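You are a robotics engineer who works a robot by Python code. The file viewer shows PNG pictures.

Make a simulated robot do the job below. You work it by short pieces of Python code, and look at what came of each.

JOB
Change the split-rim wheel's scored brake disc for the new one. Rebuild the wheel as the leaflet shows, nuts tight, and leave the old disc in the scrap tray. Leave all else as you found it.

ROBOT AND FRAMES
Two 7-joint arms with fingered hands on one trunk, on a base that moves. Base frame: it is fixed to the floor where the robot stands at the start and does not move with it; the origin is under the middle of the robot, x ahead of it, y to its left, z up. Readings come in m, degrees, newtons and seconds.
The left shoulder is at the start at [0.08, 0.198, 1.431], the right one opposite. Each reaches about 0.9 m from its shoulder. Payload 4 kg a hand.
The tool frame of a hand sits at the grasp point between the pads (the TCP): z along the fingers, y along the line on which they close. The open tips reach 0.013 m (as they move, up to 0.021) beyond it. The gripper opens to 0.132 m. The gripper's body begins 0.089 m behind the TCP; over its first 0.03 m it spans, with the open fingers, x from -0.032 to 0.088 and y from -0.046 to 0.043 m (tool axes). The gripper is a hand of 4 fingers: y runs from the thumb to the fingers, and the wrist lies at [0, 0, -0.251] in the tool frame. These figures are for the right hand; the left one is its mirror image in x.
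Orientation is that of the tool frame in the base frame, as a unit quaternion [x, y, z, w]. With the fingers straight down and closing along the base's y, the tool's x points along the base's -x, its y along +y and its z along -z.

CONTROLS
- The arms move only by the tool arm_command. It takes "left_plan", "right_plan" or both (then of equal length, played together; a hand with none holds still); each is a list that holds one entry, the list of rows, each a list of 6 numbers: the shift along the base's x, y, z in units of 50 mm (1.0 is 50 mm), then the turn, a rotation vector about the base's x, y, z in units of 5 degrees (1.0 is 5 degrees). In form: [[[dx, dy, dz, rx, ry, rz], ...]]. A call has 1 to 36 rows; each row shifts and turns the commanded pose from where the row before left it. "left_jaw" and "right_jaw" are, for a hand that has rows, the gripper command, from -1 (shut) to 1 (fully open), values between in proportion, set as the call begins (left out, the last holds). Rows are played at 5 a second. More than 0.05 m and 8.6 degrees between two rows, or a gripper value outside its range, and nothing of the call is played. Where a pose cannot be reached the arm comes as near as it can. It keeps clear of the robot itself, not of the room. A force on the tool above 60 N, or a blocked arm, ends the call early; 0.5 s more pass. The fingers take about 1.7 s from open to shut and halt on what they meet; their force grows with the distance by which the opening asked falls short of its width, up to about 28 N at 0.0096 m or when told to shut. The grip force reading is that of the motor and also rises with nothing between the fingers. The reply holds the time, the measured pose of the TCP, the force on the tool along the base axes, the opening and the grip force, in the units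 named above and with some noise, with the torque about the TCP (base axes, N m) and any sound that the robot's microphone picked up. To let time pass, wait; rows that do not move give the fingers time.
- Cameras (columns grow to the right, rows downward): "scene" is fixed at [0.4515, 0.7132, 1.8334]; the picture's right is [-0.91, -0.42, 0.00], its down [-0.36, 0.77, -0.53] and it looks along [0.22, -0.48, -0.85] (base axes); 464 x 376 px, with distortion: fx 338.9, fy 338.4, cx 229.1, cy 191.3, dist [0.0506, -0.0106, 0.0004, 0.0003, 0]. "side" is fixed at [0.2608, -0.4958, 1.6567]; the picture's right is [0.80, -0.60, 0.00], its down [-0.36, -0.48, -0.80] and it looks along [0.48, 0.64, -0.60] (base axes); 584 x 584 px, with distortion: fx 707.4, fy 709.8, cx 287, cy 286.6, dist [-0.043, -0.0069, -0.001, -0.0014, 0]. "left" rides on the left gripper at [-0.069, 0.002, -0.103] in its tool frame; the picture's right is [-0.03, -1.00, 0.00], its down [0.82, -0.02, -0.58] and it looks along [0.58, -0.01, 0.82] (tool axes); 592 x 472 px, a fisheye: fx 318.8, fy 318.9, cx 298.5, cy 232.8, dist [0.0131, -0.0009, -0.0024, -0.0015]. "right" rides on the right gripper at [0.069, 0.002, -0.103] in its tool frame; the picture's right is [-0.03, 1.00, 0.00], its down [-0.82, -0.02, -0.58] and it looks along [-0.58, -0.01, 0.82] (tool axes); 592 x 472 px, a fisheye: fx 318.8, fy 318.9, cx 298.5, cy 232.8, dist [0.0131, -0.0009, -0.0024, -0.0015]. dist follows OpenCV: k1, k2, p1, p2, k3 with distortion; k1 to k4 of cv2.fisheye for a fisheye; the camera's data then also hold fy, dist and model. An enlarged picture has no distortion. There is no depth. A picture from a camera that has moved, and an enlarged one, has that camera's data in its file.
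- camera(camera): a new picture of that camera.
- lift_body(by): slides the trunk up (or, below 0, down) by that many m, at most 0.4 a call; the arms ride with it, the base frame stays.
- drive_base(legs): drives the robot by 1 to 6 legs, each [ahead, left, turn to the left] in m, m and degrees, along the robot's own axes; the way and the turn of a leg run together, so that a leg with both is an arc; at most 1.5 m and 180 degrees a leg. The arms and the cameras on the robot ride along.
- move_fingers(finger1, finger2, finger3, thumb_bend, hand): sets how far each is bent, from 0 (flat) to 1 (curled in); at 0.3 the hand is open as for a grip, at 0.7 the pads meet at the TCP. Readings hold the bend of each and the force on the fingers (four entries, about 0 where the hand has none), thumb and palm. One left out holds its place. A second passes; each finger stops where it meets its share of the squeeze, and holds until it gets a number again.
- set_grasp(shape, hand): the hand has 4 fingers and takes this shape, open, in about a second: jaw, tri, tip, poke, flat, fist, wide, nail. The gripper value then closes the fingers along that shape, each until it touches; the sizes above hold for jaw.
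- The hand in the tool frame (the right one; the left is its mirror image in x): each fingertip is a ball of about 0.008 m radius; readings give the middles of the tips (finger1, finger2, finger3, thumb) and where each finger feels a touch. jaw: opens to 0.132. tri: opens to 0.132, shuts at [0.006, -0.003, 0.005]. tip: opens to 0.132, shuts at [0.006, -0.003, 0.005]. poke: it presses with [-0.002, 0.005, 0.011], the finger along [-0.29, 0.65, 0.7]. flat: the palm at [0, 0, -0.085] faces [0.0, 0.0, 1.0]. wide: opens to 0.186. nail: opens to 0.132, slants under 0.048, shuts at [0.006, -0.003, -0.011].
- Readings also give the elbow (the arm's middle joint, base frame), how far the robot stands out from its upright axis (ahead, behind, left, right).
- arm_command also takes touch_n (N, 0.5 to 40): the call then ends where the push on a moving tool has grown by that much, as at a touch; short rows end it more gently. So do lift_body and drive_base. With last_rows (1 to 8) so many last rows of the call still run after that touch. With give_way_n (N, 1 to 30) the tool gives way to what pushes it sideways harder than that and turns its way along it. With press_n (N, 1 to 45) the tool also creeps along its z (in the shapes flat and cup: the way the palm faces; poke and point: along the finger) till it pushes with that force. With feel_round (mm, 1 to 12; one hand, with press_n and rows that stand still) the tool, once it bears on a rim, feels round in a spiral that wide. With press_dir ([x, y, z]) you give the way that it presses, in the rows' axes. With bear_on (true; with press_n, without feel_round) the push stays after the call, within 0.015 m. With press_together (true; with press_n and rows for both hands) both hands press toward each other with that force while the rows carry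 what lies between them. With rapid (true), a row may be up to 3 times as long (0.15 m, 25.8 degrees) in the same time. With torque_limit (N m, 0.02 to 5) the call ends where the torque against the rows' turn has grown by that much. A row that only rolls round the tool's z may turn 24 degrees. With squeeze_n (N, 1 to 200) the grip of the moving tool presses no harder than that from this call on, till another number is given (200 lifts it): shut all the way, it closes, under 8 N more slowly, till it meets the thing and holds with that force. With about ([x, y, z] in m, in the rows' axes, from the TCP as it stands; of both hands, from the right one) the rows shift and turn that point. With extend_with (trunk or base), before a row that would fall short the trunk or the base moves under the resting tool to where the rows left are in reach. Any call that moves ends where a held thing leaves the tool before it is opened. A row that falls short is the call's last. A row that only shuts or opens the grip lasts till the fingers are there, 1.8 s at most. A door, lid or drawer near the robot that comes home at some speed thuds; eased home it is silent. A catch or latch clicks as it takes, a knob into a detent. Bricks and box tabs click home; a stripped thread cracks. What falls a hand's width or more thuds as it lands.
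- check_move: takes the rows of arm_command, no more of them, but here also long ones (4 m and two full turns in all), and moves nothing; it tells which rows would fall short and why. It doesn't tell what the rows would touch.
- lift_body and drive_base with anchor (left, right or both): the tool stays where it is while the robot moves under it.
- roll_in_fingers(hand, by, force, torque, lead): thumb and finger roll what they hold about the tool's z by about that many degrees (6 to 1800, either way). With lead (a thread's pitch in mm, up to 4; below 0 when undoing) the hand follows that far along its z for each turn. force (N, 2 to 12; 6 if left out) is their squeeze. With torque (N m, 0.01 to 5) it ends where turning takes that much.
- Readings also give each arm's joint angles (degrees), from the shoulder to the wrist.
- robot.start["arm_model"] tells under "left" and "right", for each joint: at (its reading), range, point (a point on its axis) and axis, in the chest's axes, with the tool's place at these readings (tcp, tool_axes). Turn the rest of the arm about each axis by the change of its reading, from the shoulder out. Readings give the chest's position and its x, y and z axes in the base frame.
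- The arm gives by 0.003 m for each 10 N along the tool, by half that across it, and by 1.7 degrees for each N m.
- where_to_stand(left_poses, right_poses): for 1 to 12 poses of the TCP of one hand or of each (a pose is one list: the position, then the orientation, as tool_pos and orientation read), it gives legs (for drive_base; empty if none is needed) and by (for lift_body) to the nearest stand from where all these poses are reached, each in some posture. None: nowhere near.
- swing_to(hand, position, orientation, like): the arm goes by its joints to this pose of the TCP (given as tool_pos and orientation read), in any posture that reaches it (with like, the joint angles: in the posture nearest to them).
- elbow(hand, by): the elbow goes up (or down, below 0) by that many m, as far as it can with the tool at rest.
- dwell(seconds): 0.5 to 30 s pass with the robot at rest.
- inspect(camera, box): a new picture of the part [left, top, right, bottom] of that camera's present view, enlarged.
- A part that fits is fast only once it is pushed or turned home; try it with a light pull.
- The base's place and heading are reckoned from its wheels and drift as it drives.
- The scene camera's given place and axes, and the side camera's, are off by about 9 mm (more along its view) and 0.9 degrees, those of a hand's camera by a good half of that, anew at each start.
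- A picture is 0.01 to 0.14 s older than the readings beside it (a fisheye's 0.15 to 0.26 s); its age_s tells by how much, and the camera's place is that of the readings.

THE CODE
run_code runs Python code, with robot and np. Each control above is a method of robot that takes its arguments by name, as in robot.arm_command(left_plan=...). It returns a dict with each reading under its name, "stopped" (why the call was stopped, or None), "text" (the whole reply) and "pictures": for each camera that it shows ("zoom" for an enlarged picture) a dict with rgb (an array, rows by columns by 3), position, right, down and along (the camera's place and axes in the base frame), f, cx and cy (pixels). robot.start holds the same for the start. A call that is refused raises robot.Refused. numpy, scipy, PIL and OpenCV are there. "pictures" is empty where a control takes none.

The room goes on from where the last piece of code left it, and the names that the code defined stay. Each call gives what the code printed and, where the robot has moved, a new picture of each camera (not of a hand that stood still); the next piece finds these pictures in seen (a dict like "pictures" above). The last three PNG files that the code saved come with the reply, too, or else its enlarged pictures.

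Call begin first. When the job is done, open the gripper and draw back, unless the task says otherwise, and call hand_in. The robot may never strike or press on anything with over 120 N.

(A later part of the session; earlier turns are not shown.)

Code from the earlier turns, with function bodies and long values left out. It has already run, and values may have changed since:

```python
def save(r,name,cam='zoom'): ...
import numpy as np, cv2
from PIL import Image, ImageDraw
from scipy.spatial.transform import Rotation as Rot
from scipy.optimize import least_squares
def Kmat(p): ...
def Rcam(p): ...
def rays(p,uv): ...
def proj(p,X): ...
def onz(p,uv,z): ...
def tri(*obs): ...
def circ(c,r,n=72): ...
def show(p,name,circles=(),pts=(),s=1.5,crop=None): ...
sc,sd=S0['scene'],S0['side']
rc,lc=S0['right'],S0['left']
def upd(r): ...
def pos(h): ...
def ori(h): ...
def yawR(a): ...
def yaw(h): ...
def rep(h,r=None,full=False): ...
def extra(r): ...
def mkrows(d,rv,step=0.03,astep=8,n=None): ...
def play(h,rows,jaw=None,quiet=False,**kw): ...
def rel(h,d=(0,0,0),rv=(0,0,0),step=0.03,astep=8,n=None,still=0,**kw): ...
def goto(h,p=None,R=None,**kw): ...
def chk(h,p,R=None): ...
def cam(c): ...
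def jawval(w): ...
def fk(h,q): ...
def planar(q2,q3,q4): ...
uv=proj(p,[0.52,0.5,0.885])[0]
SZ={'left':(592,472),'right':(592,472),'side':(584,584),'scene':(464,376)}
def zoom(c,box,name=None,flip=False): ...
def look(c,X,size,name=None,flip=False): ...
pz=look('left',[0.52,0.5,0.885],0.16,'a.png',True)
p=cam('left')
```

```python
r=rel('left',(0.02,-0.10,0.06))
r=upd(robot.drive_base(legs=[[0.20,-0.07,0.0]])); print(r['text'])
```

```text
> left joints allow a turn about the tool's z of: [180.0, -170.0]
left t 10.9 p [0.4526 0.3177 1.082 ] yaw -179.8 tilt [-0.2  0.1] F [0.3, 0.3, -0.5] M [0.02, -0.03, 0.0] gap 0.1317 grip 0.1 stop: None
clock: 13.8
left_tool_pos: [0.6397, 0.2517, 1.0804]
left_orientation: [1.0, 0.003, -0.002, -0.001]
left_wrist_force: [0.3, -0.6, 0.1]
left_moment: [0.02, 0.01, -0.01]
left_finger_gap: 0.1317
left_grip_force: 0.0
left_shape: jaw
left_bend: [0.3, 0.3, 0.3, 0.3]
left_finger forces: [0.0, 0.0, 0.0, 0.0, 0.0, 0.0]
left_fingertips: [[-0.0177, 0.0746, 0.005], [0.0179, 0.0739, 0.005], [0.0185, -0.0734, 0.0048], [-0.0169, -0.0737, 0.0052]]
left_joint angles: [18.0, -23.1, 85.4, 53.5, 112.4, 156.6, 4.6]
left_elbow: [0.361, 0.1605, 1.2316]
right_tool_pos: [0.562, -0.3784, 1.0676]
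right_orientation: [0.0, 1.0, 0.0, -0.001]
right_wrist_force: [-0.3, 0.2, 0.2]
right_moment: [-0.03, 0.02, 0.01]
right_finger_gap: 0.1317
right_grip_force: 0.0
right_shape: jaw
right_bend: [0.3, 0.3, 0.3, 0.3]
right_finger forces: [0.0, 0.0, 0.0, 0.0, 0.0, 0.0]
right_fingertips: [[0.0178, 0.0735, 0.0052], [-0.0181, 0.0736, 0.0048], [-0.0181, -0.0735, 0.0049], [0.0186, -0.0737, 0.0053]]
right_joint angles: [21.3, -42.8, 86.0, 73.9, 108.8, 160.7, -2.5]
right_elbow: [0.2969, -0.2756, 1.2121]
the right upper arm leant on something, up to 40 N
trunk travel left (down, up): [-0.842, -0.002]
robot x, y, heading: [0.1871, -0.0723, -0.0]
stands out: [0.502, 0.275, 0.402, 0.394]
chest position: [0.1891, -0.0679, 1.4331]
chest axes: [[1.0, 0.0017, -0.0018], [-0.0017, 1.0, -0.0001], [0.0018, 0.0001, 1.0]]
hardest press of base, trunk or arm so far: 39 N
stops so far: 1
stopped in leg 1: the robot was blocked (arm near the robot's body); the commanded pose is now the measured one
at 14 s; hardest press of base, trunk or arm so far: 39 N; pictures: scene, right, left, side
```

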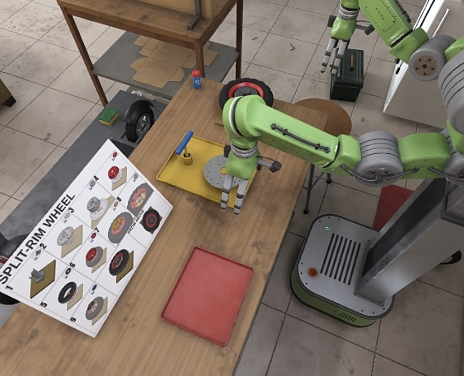

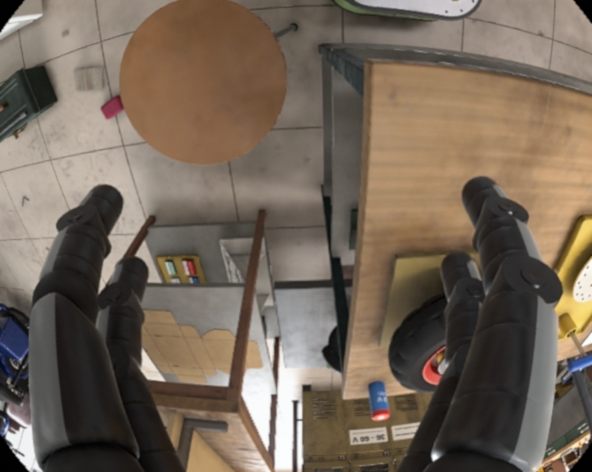

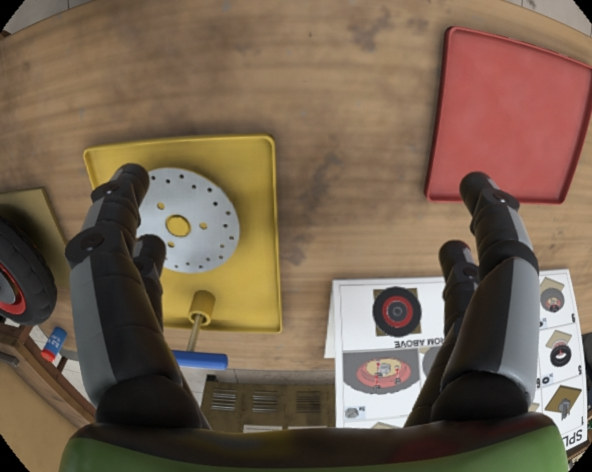

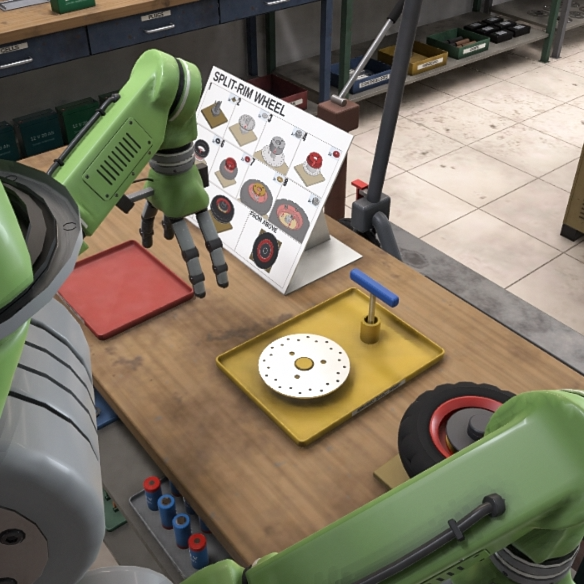

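```python
print(chk('right',[0.68,-0.42,1.07]))
r=goto('right',[0.68,-0.42,1.07],step=0.02); print(r['text'])
```

```text
every row is in reach
right fingertips at the last pose, as now bent (base frame): [[0.663, -0.347, 1.065], [0.699, -0.347, 1.065], [0.7, -0.495, 1.065], [0.664, -0.495, 1.065]]
  > right joints allow a turn about the tool's z of: [170.0, -190.0]
  > hardest press of base, trunk or arm so far: 39 N
  > stops so far: 1
right t 15.7 p [ 0.6821 -0.4204  1.0735] yaw 0.1 tilt [-0.3 -0. ] F [0.2, -0.5, -0.8] M [0.01, 0.02, 0.0] gap 0.1317 grip 0.0 stop: None
clock: 15.7
left_tool_pos: [0.6387, 0.2519, 1.0818]
left_orientation: [1.0, 0.003, -0.002, -0.001]
left_wrist_force: [-0.5, -1.5, -0.5]
left_moment: [0.02, -0.06, -0.01]
left_finger_gap: 0.1317
left_grip_force: 0.1
left_shape: jaw
left_bend: [0.3, 0.3, 0.3, 0.3]
left_finger forces: [0.0, 0.0, 0.0, 0.0, 0.0, 0.0]
left_fingertips: [[-0.0177, 0.0746, 0.005], [0.0179, 0.0739, 0.005], [0.0185, -0.0734, 0.0048], [-0.0169, -0.0737, 0.0052]]
left_joint angles: [18.1, -23.5, 85.7, 53.8, 112.4, 156.7, 4.5]
left_elbow: [0.3604, 0.1622, 1.2321]
right_tool_pos: [0.6821, -0.4204, 1.0735]
right_orientation: [-0.001, 1.0, 0.0, -0.003]
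right_wrist_force: [0.2, -0.5, -0.8]
right_moment: [0.01, 0.02, 0.0]
right_finger_gap: 0.1317
right_grip_force: 0.0
right_shape: jaw
right_bend: [0.3, 0.3, 0.3, 0.3]
right_finger forces: [0.0, 0.0, 0.1, 0.1, 0.0, 0.0]
right_fingertips: [[0.0178, 0.0735, 0.0052], [-0.0181, 0.0736, 0.0048], [-0.0181, -0.0735, 0.0049], [0.0186, -0.0737, 0.0053]]
right_joint angles: [20.8, -8.5, 77.4, 43.9, 119.3, 148.7, 8.5]
right_elbow: [0.4049, -0.314, 1.2385]
right joints allow a turn about the tool's z of: [170.0, -190.0]
trunk travel left (down, up): [-0.842, -0.002]
robot x, y, heading: [0.1873, -0.0723, -0.0]
stands out: [0.546, 0.275, 0.401, 0.437]
chest position: [0.1911, -0.0681, 1.4329]
chest axes: [[1.0, 0.0016, -0.0025], [-0.0016, 1.0, 0.0003], [0.0025, -0.0003, 1.0]]
hardest press of base, trunk or arm so far: 39 N
stops so far: 1
at 16 s; hardest press of base, trunk or arm so far: 39 N; pictures: scene, right, side
```

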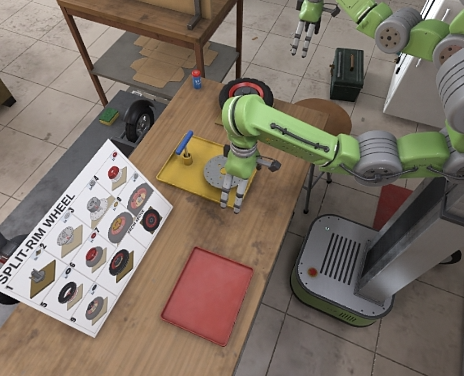

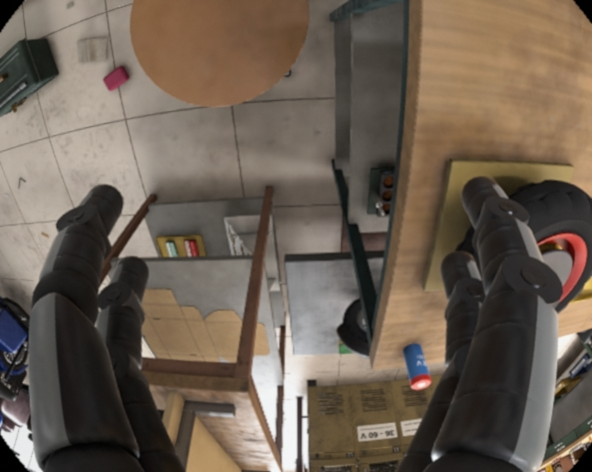

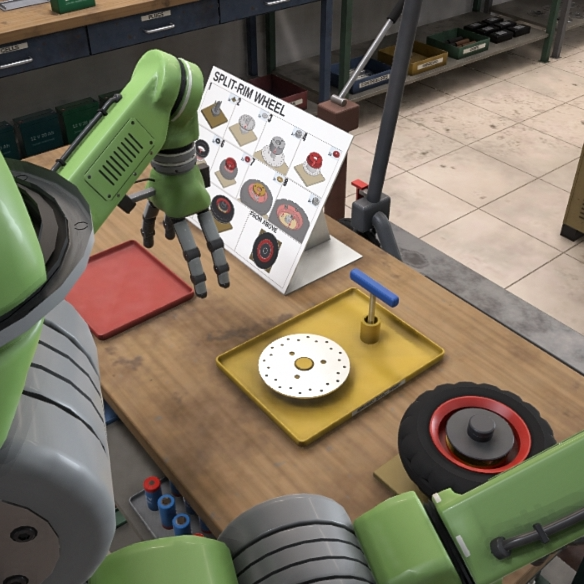

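```python
def extra(r):
    known=('clock','left_','right_','trunk','robot x','stands out','chest','hardest','stops so far','left joints allow','right joints allow')
    for l in r['text'].split('\n'):
        if l and not l.startswith(known): print('  >',l)
def settle(h,n=3):
    return play(h,[[0]*6]*n,quiet=True)
def snap(h,X,size,name=None,flip=False):
    p=look(h,X,size,name,flip); p['tcp']=pos(h); p['R']=ori(h); return p
DC=np.array([0.752,0.12,0.905])
VL=[]
for P,a in [((0.74,0.12,1.03),180),((0.70,0.12,1.03),180),((0.75,0.10,1.03),120),((0.75,0.12,1.03),60)]:
    goto('left',P,a,astep=15,still=3); VL.append(snap('left',DC,0.17,'v%d.png'%len(VL)))
```

```text
left t 18.3 p [0.7409 0.1182 1.0292] yaw 179.8 tilt [0.  0.1] F [-0.8, 0.3, -0.1] M [-0.01, 0.01, 0.02] gap 0.1317 grip 0.1 stop: None
left t 19.7 p [0.6996 0.1206 1.0302] yaw 179.8 tilt [0. 0.] F [0.5, -0.7, -0.5] M [-0.01, 0.01, 0.02] gap 0.1317 grip 0.0 stop: None
Traceback (most recent call last):
  File "code14", line 13, in <module>
    goto('left',P,a,astep=15,still=3); VL.append(snap('left',DC,0.17,'v%d.png'%len(VL)))
    ~~~~^^^^^^^^^^^^^^^^^^^^^^^^^^^^^
Refused: row 1 steps farther than a row can; nothing moved
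at 20 s; hardest press of base, trunk or arm so far: 39 N; pictures: scene, left, side, v0.png, v1.png
```

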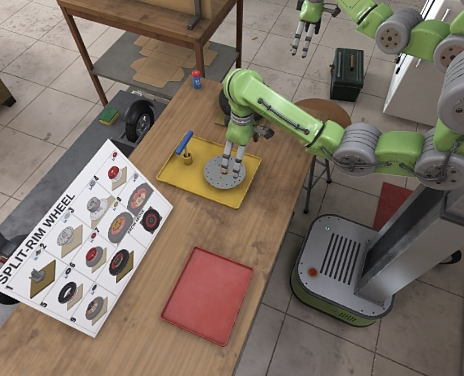

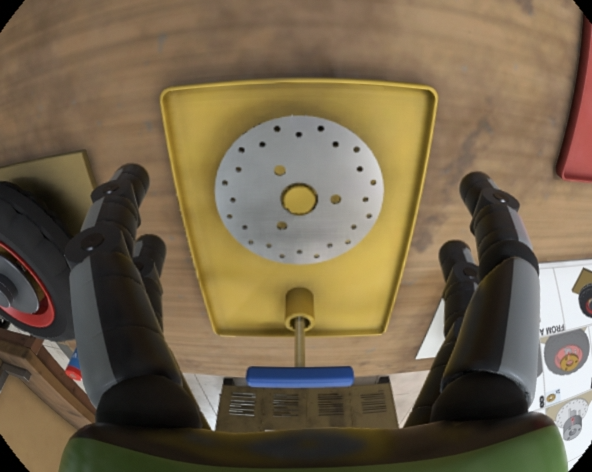

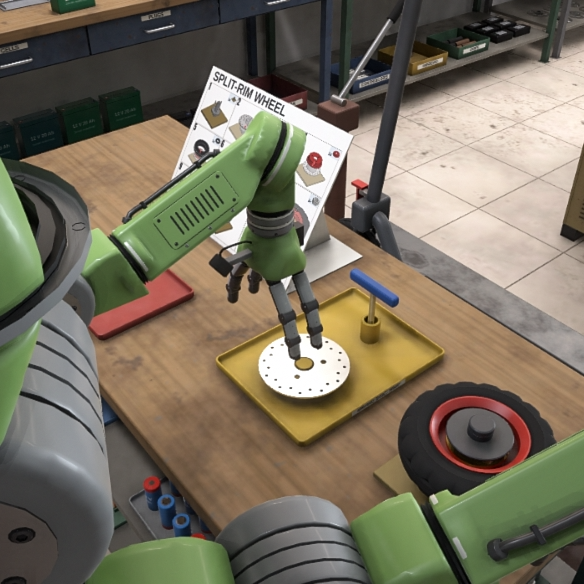

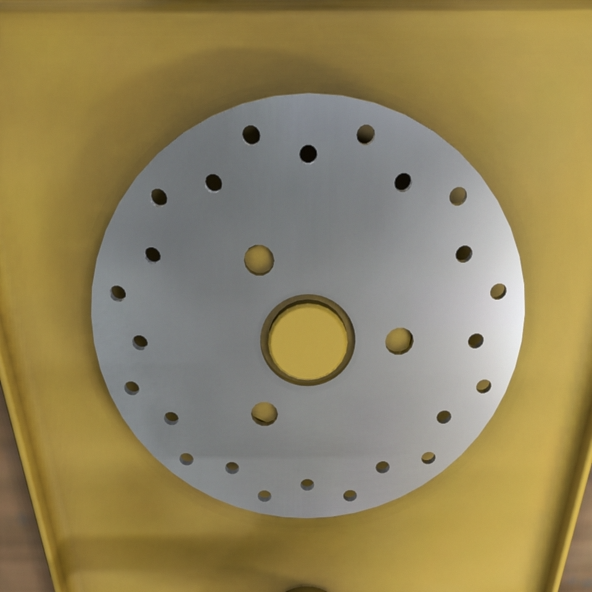

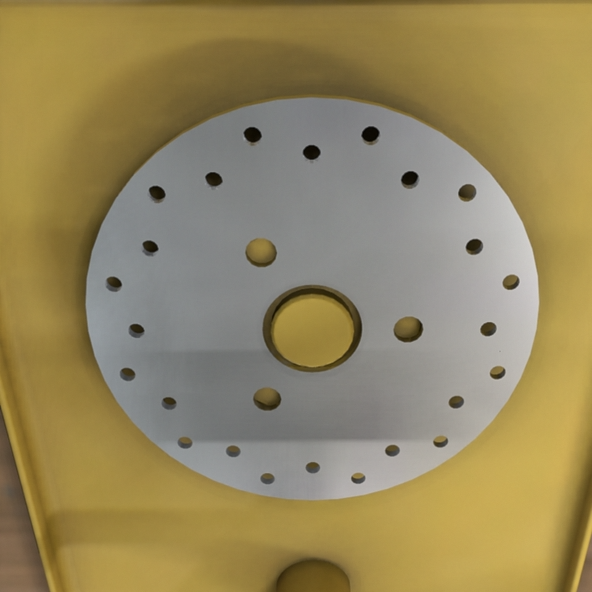

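```python
for P,a in [((0.75,0.10,1.03),120),((0.75,0.12,1.03),60),((0.76,0.14,1.03),180),((0.75,0.14,1.03),240),((0.76,0.12,1.03),300),((0.76,0.12,1.13),200),((0.74,0.12,0.97),180)]:
    goto('left',P,a,still=3); VL.append(snap('left',DC,0.17,'v%d.png'%len(VL)))
```

```text
left t 21.9 p [0.7501 0.0984 1.0307] yaw 120.1 tilt [-0.2 -0.1] F [0.7, 0.2, -0.6] M [-0.04, 0.0, -0.04] gap 0.1317 grip 0.0 stop: None
left t 24.2 p [0.7493 0.1217 1.0303] yaw 60.5 tilt [0.2 0.1] F [0.0, -0.3, 0.1] M [-0.02, -0.03, -0.01] gap 0.1317 grip 0.0 stop: None
left t 27.9 p [0.7608 0.1382 1.0304] yaw 179.9 tilt [0.5 0.2] F [0.8, -0.6, 0.2] M [0.01, 0.01, -0.05] gap 0.1317 grip 0.1 stop: None
left t 30.2 p [0.7497 0.141  1.0292] yaw -120.2 tilt [ 0.4 -0.3] F [-0.5, -0.1, 0.6] M [0.03, 0.0, 0.03] gap 0.1317 grip 0.1 stop: None
left t 32.5 p [0.7596 0.1206 1.0305] yaw -60.0 tilt [-0.  -0.3] F [-0.3, -0.4, 0.0] M [0.01, 0.0, -0.03] gap 0.1317 grip 0.1 stop: None
left t 35.8 p [0.7604 0.1197 1.1299] yaw -160.1 tilt [-0.2  0.1] F [0.0, 1.0, 0.3] M [-0.01, 0.01, -0.01] gap 0.1317 grip 0.1 stop: None
left t 37.7 p [0.7393 0.1197 0.9695] yaw -179.8 tilt [0.2 0. ] F [-0.2, -0.3, 0.0] M [0.0, 0.0, -0.01] gap 0.1317 grip 0.1 stop: None
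at 38 s; hardest press of base, trunk or arm so far: 39 N; pictures: scene, left, side, v6.png, v7.png, v8.png
```

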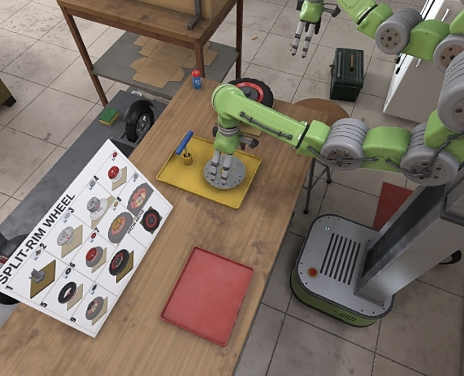

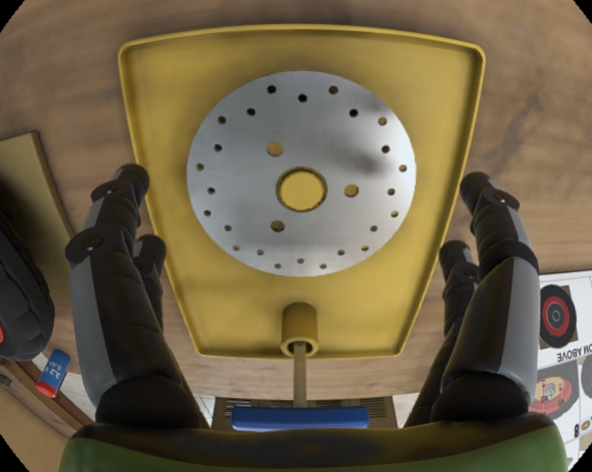

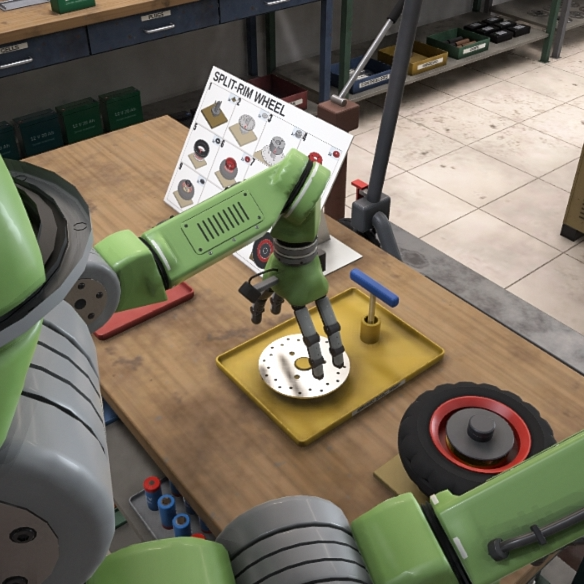

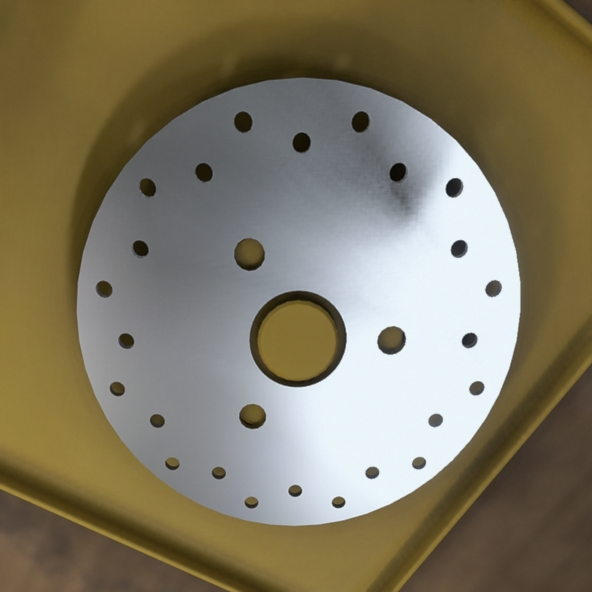

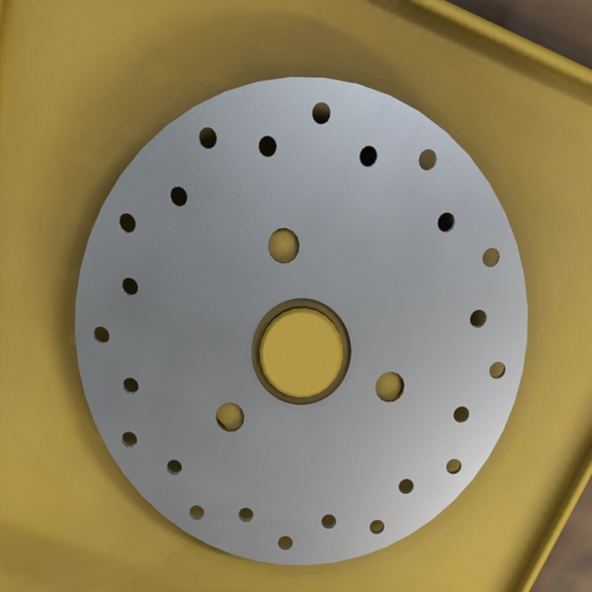

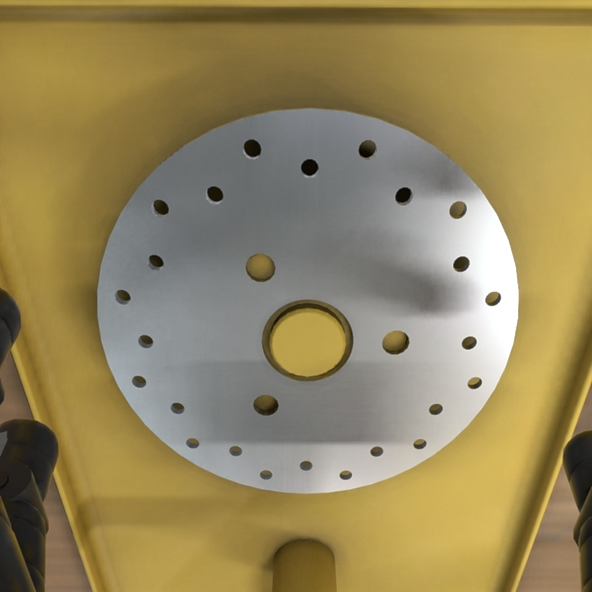

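```python
from scipy import ndimage as ndi
def holes(p,thr=45,sat=22):
    im=np.asarray(p['rgb']).astype(float); im=cv2.GaussianBlur(im,(0,0),0.7)
    m=((im[...,0]-im[...,2])<sat*0.5+0.06*im[...,0])&(im[...,2]>thr)
    lab,n=ndi.label(m); cnt=np.bincount(lab.ravel()); cnt[0]=0; m=lab==cnt.argmax()
    f=ndi.binary_fill_holes(m); hl=ndi.binary_opening(f&~m,iterations=1); lab,n=ndi.label(hl); out=[]
    for i in range(1,n+1):
        ys,xs=np.nonzero(lab==i)
        if len(xs)<25: continue
        pts=np.c_[xs,ys].astype(np.float32); hull=cv2.convexHull(pts); M=cv2.moments(hull)
        if len(xs)<0.9*M['m00']: continue
        out.append((M['m10']/M['m00'],M['m01']/M['m00'],len(xs)))
    return np.array(out),f
H=[holes(p)[0] for p in VL]
print([len(h) for h in H])
for p,h in zip(VL[:2],H[:2]):
    X=onz(p,h[:,:2],0.905); c=X[h[:,2].argmax()]; d=X-c
    print(c); o=np.argsort(np.arctan2(d[:,1],d[:,0])); print(np.c_[np.degrees(np.arctan2(d[:,1],d[:,0])),np.hypot(d[:,0],d[:,1]),h[:,2]][o].T)
print([tri((VL[0],H[0][H[0][:,2].argmax(),:2]),(VL[i],H[i][H[i][:,2].argmax(),:2])) for i in range(2,9)])
```

```text
[28, 28, 28, 28, 28, 28, 24, 28, 28]
[0.7567 0.1232 0.905 ]
[[-178.4839 -163.5299 -148.5886 -148.0723 -133.5454 -118.6065 -103.4551  -88.5614  -73.49    -58.5196  -43.4525  -28.4695  -28.1989  -13.4987
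     0.        1.4315   16.4026   31.2372   46.1888   61.0337   76.0789   90.6281   90.9681  106.1029  121.0171  136.1205  151.4462  166.3541]
 [   0.0544    0.0614    0.0545    0.0295    0.0613    0.0544    0.0613    0.0545    0.0615    0.0544    0.0614    0.0545    0.0302    0.0614
     0.        0.0546    0.0616    0.0547    0.0618    0.0547    0.0618    0.0298    0.0546    0.0615    0.0544    0.0613    0.0544    0.0614]
 [ 208.      218.      185.      734.      167.      140.      117.       94.       86.       80.       79.       67.      522.       75.
  6871.       72.       81.       86.      132.      114.      160.      622.      145.      194.      165.      241.      186.      239.    ]]
[0.7586 0.1239 0.905 ]
[[-178.52   -163.5009 -148.681  -148.2203 -133.6246 -118.8521 -103.7506  -88.7761  -73.7034  -58.7406  -43.6895  -28.6205  -28.3224  -13.6588
     0.        1.4341   16.3548   31.3419   46.3098   61.1398   76.2129   90.8274   91.1263  106.278   121.2561  136.2086  151.5498  166.5243]
 [   0.0557    0.0626    0.0557    0.0302    0.0624    0.0555    0.0625    0.0554    0.0624    0.0553    0.0622    0.0553    0.0307    0.0622
     0.        0.0552    0.0622    0.0551    0.0624    0.0553    0.0625    0.0302    0.0553    0.0625    0.0551    0.0623    0.0553    0.0624]
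 [ 165.      193.      151.      745.      150.      111.       97.       77.       72.       61.       75.       59.      516.       55.
  6916.       63.       84.       81.      131.      120.      166.      617.      151.      196.      160.      217.      176.      212.    ]]
[(array([0.7573, 0.1219, 0.9076]), [1.9, 1.9]), (array([0.7536, 0.1203, 0.9185]), [3.2, 3.2]), (array([0.7581, 0.1227, 0.9033]), [0.9, 0.9]), (array([0.7507, 0.1224, 0.92  ]), [0.5, 0.5]), (array([0.7521, 0.121 , 0.9148]), [2.2, 2.2]), (array([0.757 , 0.1234, 0.9045]), [0.2, 0.2]), (array([0.7491, 0.1227, 0.925 ]), [0.0, 0.0])]
at 38 s; hardest press of base, trunk or arm so far: 39 N; pictures: none, as the robot has not moved
```

```python
def discmodel(c,a0,r1,r2,r3):
    P=[[0,0]]
    for k in range(3): a=np.radians(a0+120*k); P.append([r1*np.cos(a),r1*np.sin(a)])
    for k in range(24): a=np.radians(a0+15*k); rr=r2 if k%2==0 else r3; P.append([rr*np.cos(a),rr*np.sin(a)])
    return np.c_[np.array(P)+c[:2],np.full(28,c[2])]
def corr(p,x):
    # x: rotation (camera axes, rad), shift (camera axes, m)
    q=dict(p); R=Rcam(p); U,_,Vt=np.linalg.svd(R); R=U@Vt; R2=R@Rot.from_rotvec(x[:3]).as_matrix()
    q['right'],q['down'],q['along']=R2[:,0],R2[:,1],R2[:,2]; q['position']=np.asarray(p['position'])+R@x[3:6]
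    return q
def match(p,h,z):
    X=onz(p,h[:,:2],z); c=X[h[:,2].argmax()]; M=discmodel(c,91.2,0.0298,0.0546,0.0615)
    D=np.linalg.norm(X[:,None,:2]-M[None,:,:2],axis=2); j=D.argmin(1); ok=(D.min(1)<0.005)&(j>0)
    return h[ok,:2],j[ok]
OB=[match(p,h,0.905) for p,h in zip(VL,H)]
def resid(x):
    M=discmodel(x[6:9],x[9],*x[10:13]); out=[]
    for p,(uv,j) in zip(VL,OB):
        q=corr(p,x[:6]); d=np.linalg.norm(M[0]-q['position'])
        out.append(((proj(q,M[j])-uv)/q['f']*d*1000).ravel())
    out.append(np.r_[x[:3]/0.01,x[3:6]/0.005]*1.0)
    return np.concatenate(out)
x0=np.r_[np.zeros(6),0.753,0.122,0.91,91.2,0.0298,0.0546,0.0615]
s=least_squares(resid,x0,x_scale=np.r_[[0.01]*3,[0.001]*6,1,[0.001]*3]); xL=s.x
print(np.degrees(xL[:3]),xL[3:6]*1000,xL[6:],np.sqrt(np.mean(s.fun**2)))
for p,(uv,j) in zip(VL,OB):
    q=corr(p,xL[:6]); M=discmodel(xL[6:9],xL[9],*xL[10:13]); e=onz(q,uv,xL[8])-M[j]; print(len(j),e.mean(0)*1000,e.std(0)*1000)
```

```text
[ 0.0215 -0.1024  0.5961] [-3.573  -6.6429  4.0622] [ 0.7537  0.1199  0.902  90.8426  0.0296  0.0542  0.0611] 0.865156950828039
27 [-1.4485 -0.0498  0.    ] [0.528  0.4794 0.    ]
27 [-0.6242  0.1912  0.    ] [0.2943 0.1432 0.    ]
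27 [0.7389 1.5669 0.    ] [0.2121 0.1672 0.    ]
27 [-1.1505 -1.0728  0.    ] [0.2047 0.1698 0.    ]
27 [ 0.3824 -0.3839  0.    ] [0.3695 0.3148 0.    ]
27 [-0.37    0.1993  0.    ] [0.2691 0.1847 0.    ]
23 [ 0.5507 -0.1512  0.    ] [0.4111 0.3992 0.    ]
27 [ 0.6043 -0.174   0.    ] [0.145  0.2349 0.    ]
27 [ 0.9062 -0.3663  0.    ] [0.1859 0.1561 0.    ]
at 38 s; hardest press of base, trunk or arm so far: 39 N; pictures: none, as the robot has not moved
```

```python
PP=[cam('left') for i in range(8)]
print(np.array([np.r_[p['position'],p['along'],p['right']] for p in PP]))
RR=[upd(robot.dwell(seconds=0.5)) for i in range(6)]
print(np.array([np.r_[r['left_tool_pos'],r['left_orientation'],r['left_joint angles']] for r in RR]))
def calib(V,OB,x0,fixmodel=None):
    n=len(V)
    def resid(x):
        rr=x[10:13] if fixmodel is None else fixmodel
        M=discmodel(x[6:9],x[9],*rr); out=[]
        for i,(p,(uv,j)) in enumerate(zip(V,OB)):
            e=x[13+6*i:19+6*i]
            q=corr(corr(p,x[:6]),e); d=np.linalg.norm(M[0]-q['position'])
            out.append(((proj(q,M[j])-uv)/q['f']*d*1000/0.08).ravel()); out.append(np.r_[e[:3]/0.002,e[3:]/0.0006])
        out.append(np.r_[x[:3]/0.01,x[3:6]/0.005]*1.0)
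        return np.concatenate(out)
    s=least_squares(resid,np.r_[x0,np.zeros(6*n)],x_scale=np.r_[[0.01]*3,[0.001]*6,1,[0.001]*3,[0.002,0.002,0.002,0.001,0.001,0.001]*n])
    x=s.x; print(np.degrees(x[:3]),x[3:6]*1000,x[6:13],np.sqrt(np.mean(s.fun**2)))
    print(x[13:].reshape(-1,6)*[57.3,57.3,57.3,1000,1000,1000])
    return x
xL2=calib(VL,OB,xL)
```

```text
[[ 0.6698  0.1184  1.0762  0.5807  0.0197 -0.814  -0.0336  0.9994  0.0002]
 [ 0.6698  0.1184  1.0762  0.5807  0.0197 -0.814  -0.0336  0.9994  0.0002]
 [ 0.6698  0.1184  1.0762  0.5807  0.0197 -0.814  -0.0336  0.9994  0.0002]
 [ 0.6698  0.1184  1.0762  0.5807  0.0197 -0.814  -0.0336  0.9994  0.0002]
 [ 0.6698  0.1184  1.0762  0.5807  0.0197 -0.814  -0.0336  0.9994  0.0002]
 [ 0.6698  0.1184  1.0762  0.5807  0.0197 -0.814  -0.0336  0.9994  0.0002]
 [ 0.6698  0.1184  1.0762  0.5807  0.0197 -0.814  -0.0336  0.9994  0.0002]
 [ 0.6698  0.1184  1.0762  0.5807  0.0197 -0.814  -0.0336  0.9994  0.0002]]
[[  0.7395   0.1199   0.9697   1.       0.003    0.002    0.      -1.3     -0.6     59.8     40.1    137.5    122.7     49.1   ]
 [  0.7395   0.1199   0.9697   1.       0.003    0.002    0.      -1.3     -0.6     59.8     40.1    137.5    122.7     49.1   ]
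 [  0.7395   0.1199   0.9697   1.       0.003    0.002    0.      -1.3     -0.6     59.8     40.1    137.5    122.7     49.1   ]
 [  0.7395   0.1199   0.9697   1.       0.003    0.002    0.      -1.3     -0.6     59.8     40.1    137.5    122.7     49.1   ]
 [  0.7395   0.1199   0.9697   1.       0.003    0.002    0.      -1.3     -0.6     59.8     40.1    137.5    122.7     49.1   ]
 [  0.7395   0.1199   0.9697   1.       0.003    0.002    0.      -1.3     -0.6     59.8     40.1    137.5    122.7     49.1   ]]
[-0.0477 -0.4761  0.3183] [-2.1712 -2.5123 -1.4039] [ 0.7542  0.1189  0.9097 90.9312  0.0295  0.054   0.0609] 1.2042716855434776
[[-0.1054 -0.1278 -0.1447  0.1905  1.7368 -1.918 ]
 [-0.0092 -0.0834 -0.1216 -0.2507  0.7208  1.3799]
 [-0.2452  0.0009  0.0542 -1.0064  0.2118  1.405 ]
 [-0.0837  0.187   0.2527  0.8342 -1.4704 -0.1389]
 [-0.1055  0.069  -0.2137 -0.0218 -0.1133 -1.6581]
 [ 0.1969 -0.0383 -0.1617 -0.5034  0.4091 -1.3452]
 [ 0.3429  0.1521  0.3056 -0.015   0.1191  1.644 ]
 [-0.0175 -0.0759  0.0048  0.9912 -1.4268  0.9053]
 [ 0.0249 -0.1028  0.0372 -0.2503 -0.2231 -0.294 ]]
at 41 s; hardest press of base, trunk or arm so far: 39 N; pictures: scene, side
```

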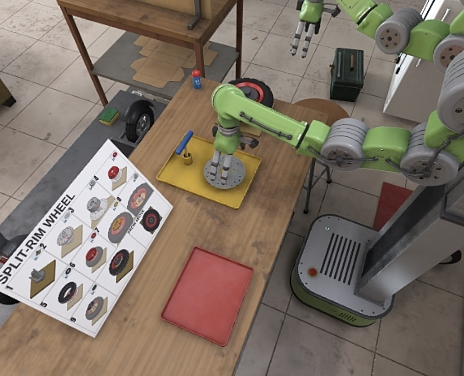

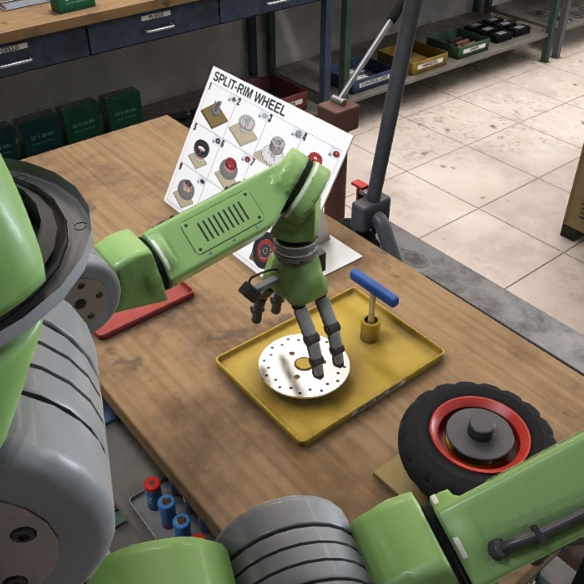

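```python
def corr(p,x):
    q=dict(p); R=Rcam(p); U,_,Vt=np.linalg.svd(R); R=U@Vt; R2=R@Rot.from_rotvec(x[:3]).as_matrix()
    q['right'],q['down'],q['along']=R2[:,0],R2[:,1],R2[:,2]; q['position']=np.asarray(p['position'])+R@x[3:6]
    if len(x)>6:
        q['f']=p['f']*(1+x[6])
        if 'fy' in p: q['fy']=p['fy']*(1+x[6])
    return q
def calib(V,OB,x0,fixmodel=None,sf=0.02,st=0.02):
    n=len(V)
    def resid(x):
        rr=x[10:13] if fixmodel is None else fixmodel
        M=discmodel(x[6:9],x[9],*rr); M=Rot.from_rotvec([x[14],x[15],0]).apply(M-M[0])+M[0]; out=[]
        for i,(p,(uv,j)) in enumerate(zip(V,OB)):
            e=x[16+6*i:22+6*i]
            q=corr(corr(p,np.r_[x[:6],x[13]]),e); d=np.linalg.norm(M[0]-q['position'])
            out.append(((proj(q,M[j])-uv)/q['f']*d*1000/0.08).ravel()); out.append(np.r_[e[:3]/0.002,e[3:]/0.0006])
        out.append(np.r_[x[:3]/0.01,x[3:6]/0.005,x[13]/sf,x[14:16]/st]*1.0)
        return np.concatenate(out)
    s=least_squares(resid,np.r_[x0[:13],np.zeros(3+6*n)],x_scale=np.r_[[0.01]*3,[0.001]*6,1,[0.001]*3,0.01,0.01,0.01,[0.002,0.002,0.002,0.001,0.001,0.001]*n])
    x=s.x; print(np.degrees(x[:3]),x[3:6]*1000,x[6:13],'f',x[13],'tilt',np.degrees(x[14:16]),np.sqrt(np.mean(s.fun**2)))
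    print(x[16:].reshape(-1,6)*[57.3,57.3,57.3,1000,1000,1000])
    return x
xL2=calib(VL,OB,xL)
xL3=calib(VL,OB,xL,sf=1e-5)
print([ (p['f'],p['cx'],p['cy']) for p in VL])
```

```text
[-0.0282 -0.3122  0.4689] [-2.4688 -2.361  -1.4625] [ 0.754   0.1199  0.9096 90.9039  0.0296  0.0542  0.0611] f -0.0031142126958319124 tilt [0.3897 0.096 ] 1.1455416435428867
[[-0.0713 -0.0349 -0.0685  0.1923  1.6975 -1.9107]
 [ 0.0431  0.0228 -0.0377 -0.2909  0.684   1.3793]
 [-0.026  -0.0751  0.0058 -0.9774  0.3205  1.3038]
 [ 0.0772 -0.0842  0.04    0.8788 -1.3681 -0.2262]
 [-0.0778  0.1815 -0.134  -0.0435 -0.0454 -1.7538]
 [-0.0182  0.0064 -0.131  -0.4953  0.3951 -1.2447]
 [ 0.0836 -0.0106  0.1701 -0.0517  0.0326  1.8759]
 [-0.0938 -0.0289  0.0493  0.7278 -1.4138  0.8486]
 [ 0.0819  0.0105  0.1249  0.0238 -0.3361 -0.2931]]
[-0.0003 -0.31    0.4767] [-2.4778 -2.4306 -1.5168] [ 0.754   0.1199  0.9096 90.8986  0.0295  0.0541  0.061 ] f -5.210870855167585e-07 tilt [0.3977 0.1034] 1.1586424493633702
[[-0.0682 -0.0314 -0.0671  0.1869  1.7313 -1.9375]
 [ 0.0302  0.0237 -0.0367 -0.2882  0.746   1.2852]
 [-0.0202 -0.058   0.0097 -1.0161  0.2823  1.3411]
 [ 0.08   -0.0827  0.036   0.8778 -1.362  -0.2258]
 [-0.0729  0.1606 -0.1395 -0.0005 -0.0607 -1.73  ]
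 [-0.0216 -0.0074 -0.1343 -0.4632  0.3336 -1.2168]
 [ 0.0756 -0.0046  0.1736 -0.0674  0.0113  1.8725]
 [-0.0668 -0.0253  0.0512  0.7055 -1.4129  0.915 ]
 [ 0.064   0.0127  0.1261  0.0291 -0.3037 -0.3254]]
[(722.9, 297.3, 526.9), (831.3, 309.6, 416.3), (666.6, 251.2, 610.2), (698.1, 282.7, 565.6), (661.9, 376.8, 594.5), (649.8, 347.1, 614.9), (718.2, 273.9, 559.9), (984.4, 290.1, 782.5), (554.9, 301.7, 416.1)]
at 41 s; hardest press of base, trunk or arm so far: 39 N; pictures: none, as the robot has not moved
```

```python
CL=xL3[:6].copy()
RAD=xL3[10:13]
def discpose(p,C):
    q=corr(p,C); h=holes(p)[0]; uv,j=match(q,h,0.91)
    def f(x):
        M=discmodel(x[:3],x[3],*RAD); M=Rot.from_rotvec([x[4],x[5],0]).apply(M-M[0])+M[0]
        return (proj(q,M[j])-uv).ravel()
    s=least_squares(f,[0.754,0.12,0.91,91,0,0],x_scale=[.001,.001,.001,1,.01,.01]); return np.r_[s.x[:3]*1000,s.x[3],np.degrees(s.x[4:]),np.sqrt(np.mean(s.fun**2))]
for p in VL: print(p['tcp'],discpose(p,CL))
print('now',discpose(snap('left',DC,0.17),CL))
for d in [(0,0,0.03),(0.03,0,0),(-0.03,0,0),(0,0.03,0),(0,-0.03,0)]:
    rel('left',d,quiet=True); rel('left',-np.array(d),quiet=True,still=3); a=discpose(snap('left',DC,0.17),CL); upd(robot.dwell(seconds=1.5)); print(d,pos('left'),a,discpose(snap('left',DC,0.17),CL)[:3])
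```

```text
[0.7409 0.1182 1.0292] [753.411  119.8971 906.8248  90.8674   0.5006   0.1041   0.259 ]
[0.6996 0.1206 1.0302] [752.7229 120.0692 910.2437  90.8504   0.3866   0.0377   0.39  ]
[0.7501 0.0984 1.0307] [754.4402 121.4581 910.5002  90.9318   0.3672   0.1124   0.2308]
[0.7493 0.1217 1.0303] [752.6773 118.8187 910.3063  90.9899   0.3155  -0.0016   0.3396]
[0.7608 0.1382 1.0304] [754.6654 119.473  908.1425  90.6802   0.2989   0.2437   0.2174]
[0.7497 0.141  1.0292] [753.5141 120.5018 908.3418  90.7899   0.4043   0.1884   0.158 ]
[0.7596 0.1206 1.0305] [754.477  119.2597 911.1531  91.0383   0.616    0.0461   0.2642]
[0.7604 0.1197 1.1299] [754.4225 119.3076 911.2186  90.9694   0.3869   0.4526   0.1527]
[0.7393 0.1197 0.9695] [754.5752 119.7738 909.5753  90.9929   0.3008   0.0302   0.3471]
now [754.4176 119.6208 909.3354  90.9508   0.2928   0.1011   0.3407]
(0, 0, 0.03) [0.7398 0.12   0.9701] [753.526  119.5636 907.8879  90.8446   0.1214  -0.0962   0.342 ] [754.0298 119.8088 907.5957]
(0.03, 0, 0) [0.7394 0.1199 0.9712] [753.2896 119.6538 908.7458  90.8726   0.2869   0.0712   0.3594] [753.8599 119.6051 908.5805]
(-0.03, 0, 0) [0.7397 0.1209 0.9705] [753.6886 119.5087 908.2379  90.874    0.3191   0.0397   0.3704] [753.8167 119.5651 908.5946]
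(0, 0.03, 0) [0.7384 0.1203 0.9712] [753.7906 120.0113 907.8005  90.85     0.2747   0.0383   0.352 ] [753.6606 119.3733 907.7847]
(0, -0.03, 0) [0.7392 0.1204 0.97  ] [753.7638 118.7928 907.8781  90.8393   0.334    0.1323   0.337 ] [753.7031 119.3937 907.8185]
at 58 s; hardest press of base, trunk or arm so far: 39 N; pictures: scene, side, 110_zoom.png, 114_zoom.png, 117_zoom.png
```

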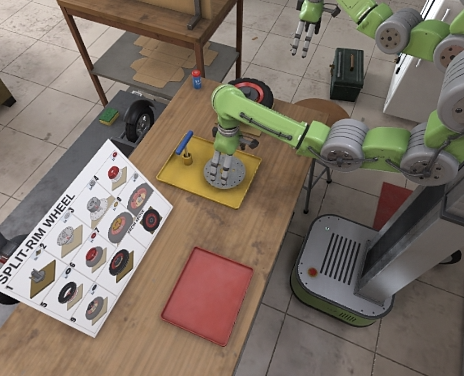

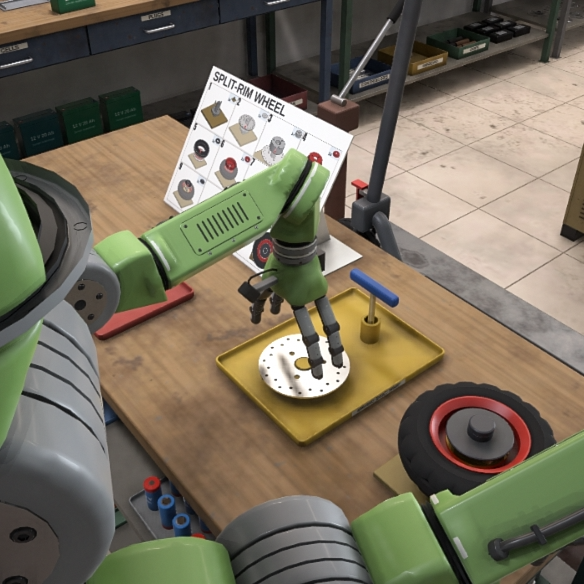

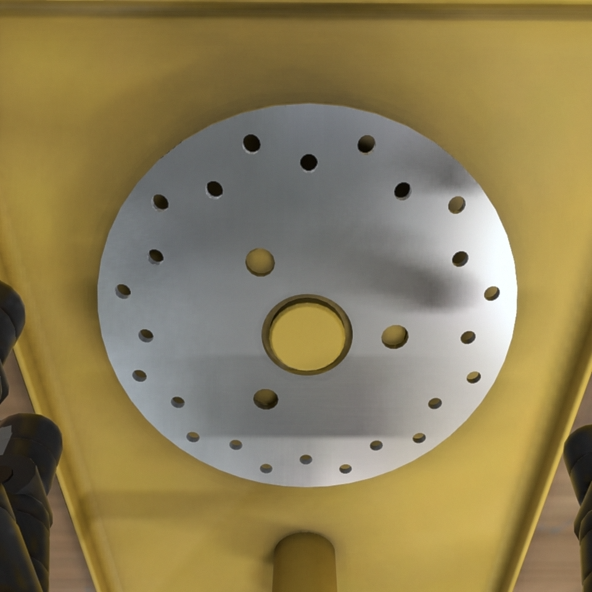

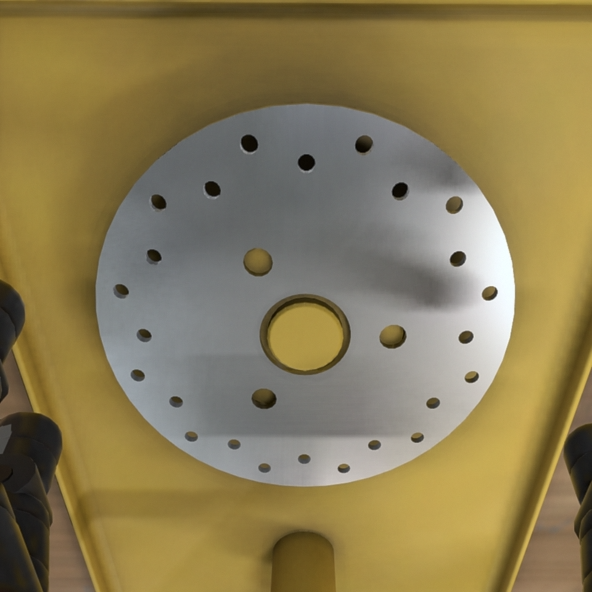

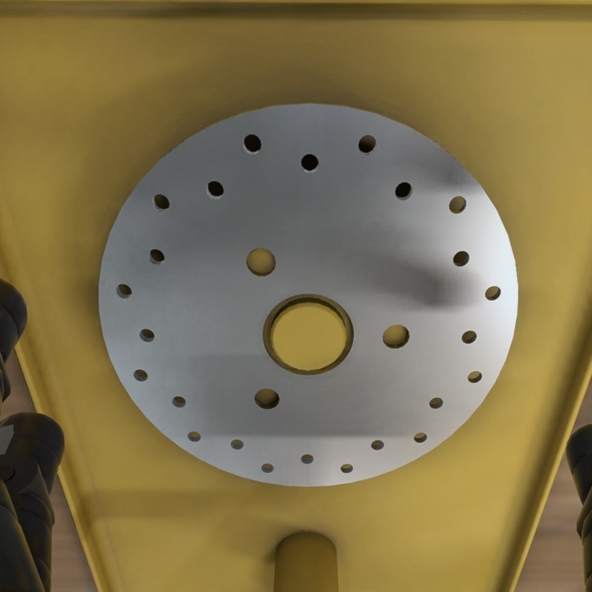

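```python
q=corr(VL[8],CL); f=holes(VL[8])[1]; cs=cv2.findContours(f.astype(np.uint8),cv2.RETR_EXTERNAL,cv2.CHAIN_APPROX_NONE)[0]; cc=max(cs,key=len)[:,0]
X=onz(q,cc,0.9096); print('outer r',np.median(np.hypot(X[:,0]-0.7545,X[:,1]-0.1198)))
goto('left',[0.72,0.14,1.06],quiet=True); goto('left',[0.66,0.42,1.08],180)
goto('right',[0.70,-0.38,1.10],quiet=True); goto('right',[0.72,-0.15,1.10],quiet=True); goto('right',[0.72,0.06,1.08])
VR=[]
for P,a in [((0.72,0.09,1.04),0),((0.70,0.10,1.03),10),((0.72,0.08,1.04),60),((0.73,0.10,1.04),-60),((0.735,0.11,1.05),120),((0.72,0.08,1.13),30)]:
    goto('right',P,a,still=5); VR.append(snap('right',DC,0.17,'v%d.png'%len(VR)))
```

```text
outer r 0.06871026772716456
left t 62.5 p [0.6612 0.4183 1.0818] yaw 179.8 tilt [-0.2  0.1] F [-0.9, 0.1, -0.3] M [-0.03, 0.01, 0.04] gap 0.1317 grip 0.1 stop: None
right t 69.0 p [0.7184 0.0609 1.0806] yaw 0.1 tilt [-0.1 -0.1] F [0.5, 0.2, 0.4] M [-0.01, 0.05, 0.0] gap 0.1317 grip 0.0 stop: None
right t 70.6 p [0.7195 0.0899 1.0379] yaw 0.1 tilt [-0.1 -0. ] F [0.5, -0.1, 0.2] M [0.03, -0.02, 0.02] gap 0.1317 grip 0.0 stop: None
right t 72.1 p [0.6997 0.0997 1.031 ] yaw 9.8 tilt [0.1 0. ] F [0.0, -0.1, 0.3] M [0.0, 0.0, 0.03] gap 0.1317 grip 0.0 stop: None
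right t 74.6 p [0.722  0.0796 1.0411] yaw 59.8 tilt [-0.2  0. ] F [0.0, -0.4, -0.2] M [-0.05, -0.02, -0.06] gap 0.1317 grip 0.0 stop: None
right t 78.7 p [0.7288 0.1012 1.0401] yaw -59.8 tilt [ 0.1 -0.3] F [-0.2, 1.0, -0.9] M [-0.01, -0.04, 0.03] gap 0.1317 grip 0.0 stop: None
right t 84.4 p [0.736  0.1093 1.0475] yaw 120.1 tilt [-0.2 -0.3] F [1.3, 1.0, 0.6] M [0.01, -0.03, -0.01] gap 0.1317 grip 0.1 stop: None
right t 88.5 p [0.7209 0.0803 1.1315] yaw 30.3 tilt [-0.1 -0.3] F [-0.4, -0.2, 0.1] M [0.03, 0.03, 0.0] gap 0.1317 grip 0.1 stop: None
at 88 s; hardest press of base, trunk or arm so far: 39 N; pictures: scene, right, left, side, v3.png, v4.png, v5.png
```

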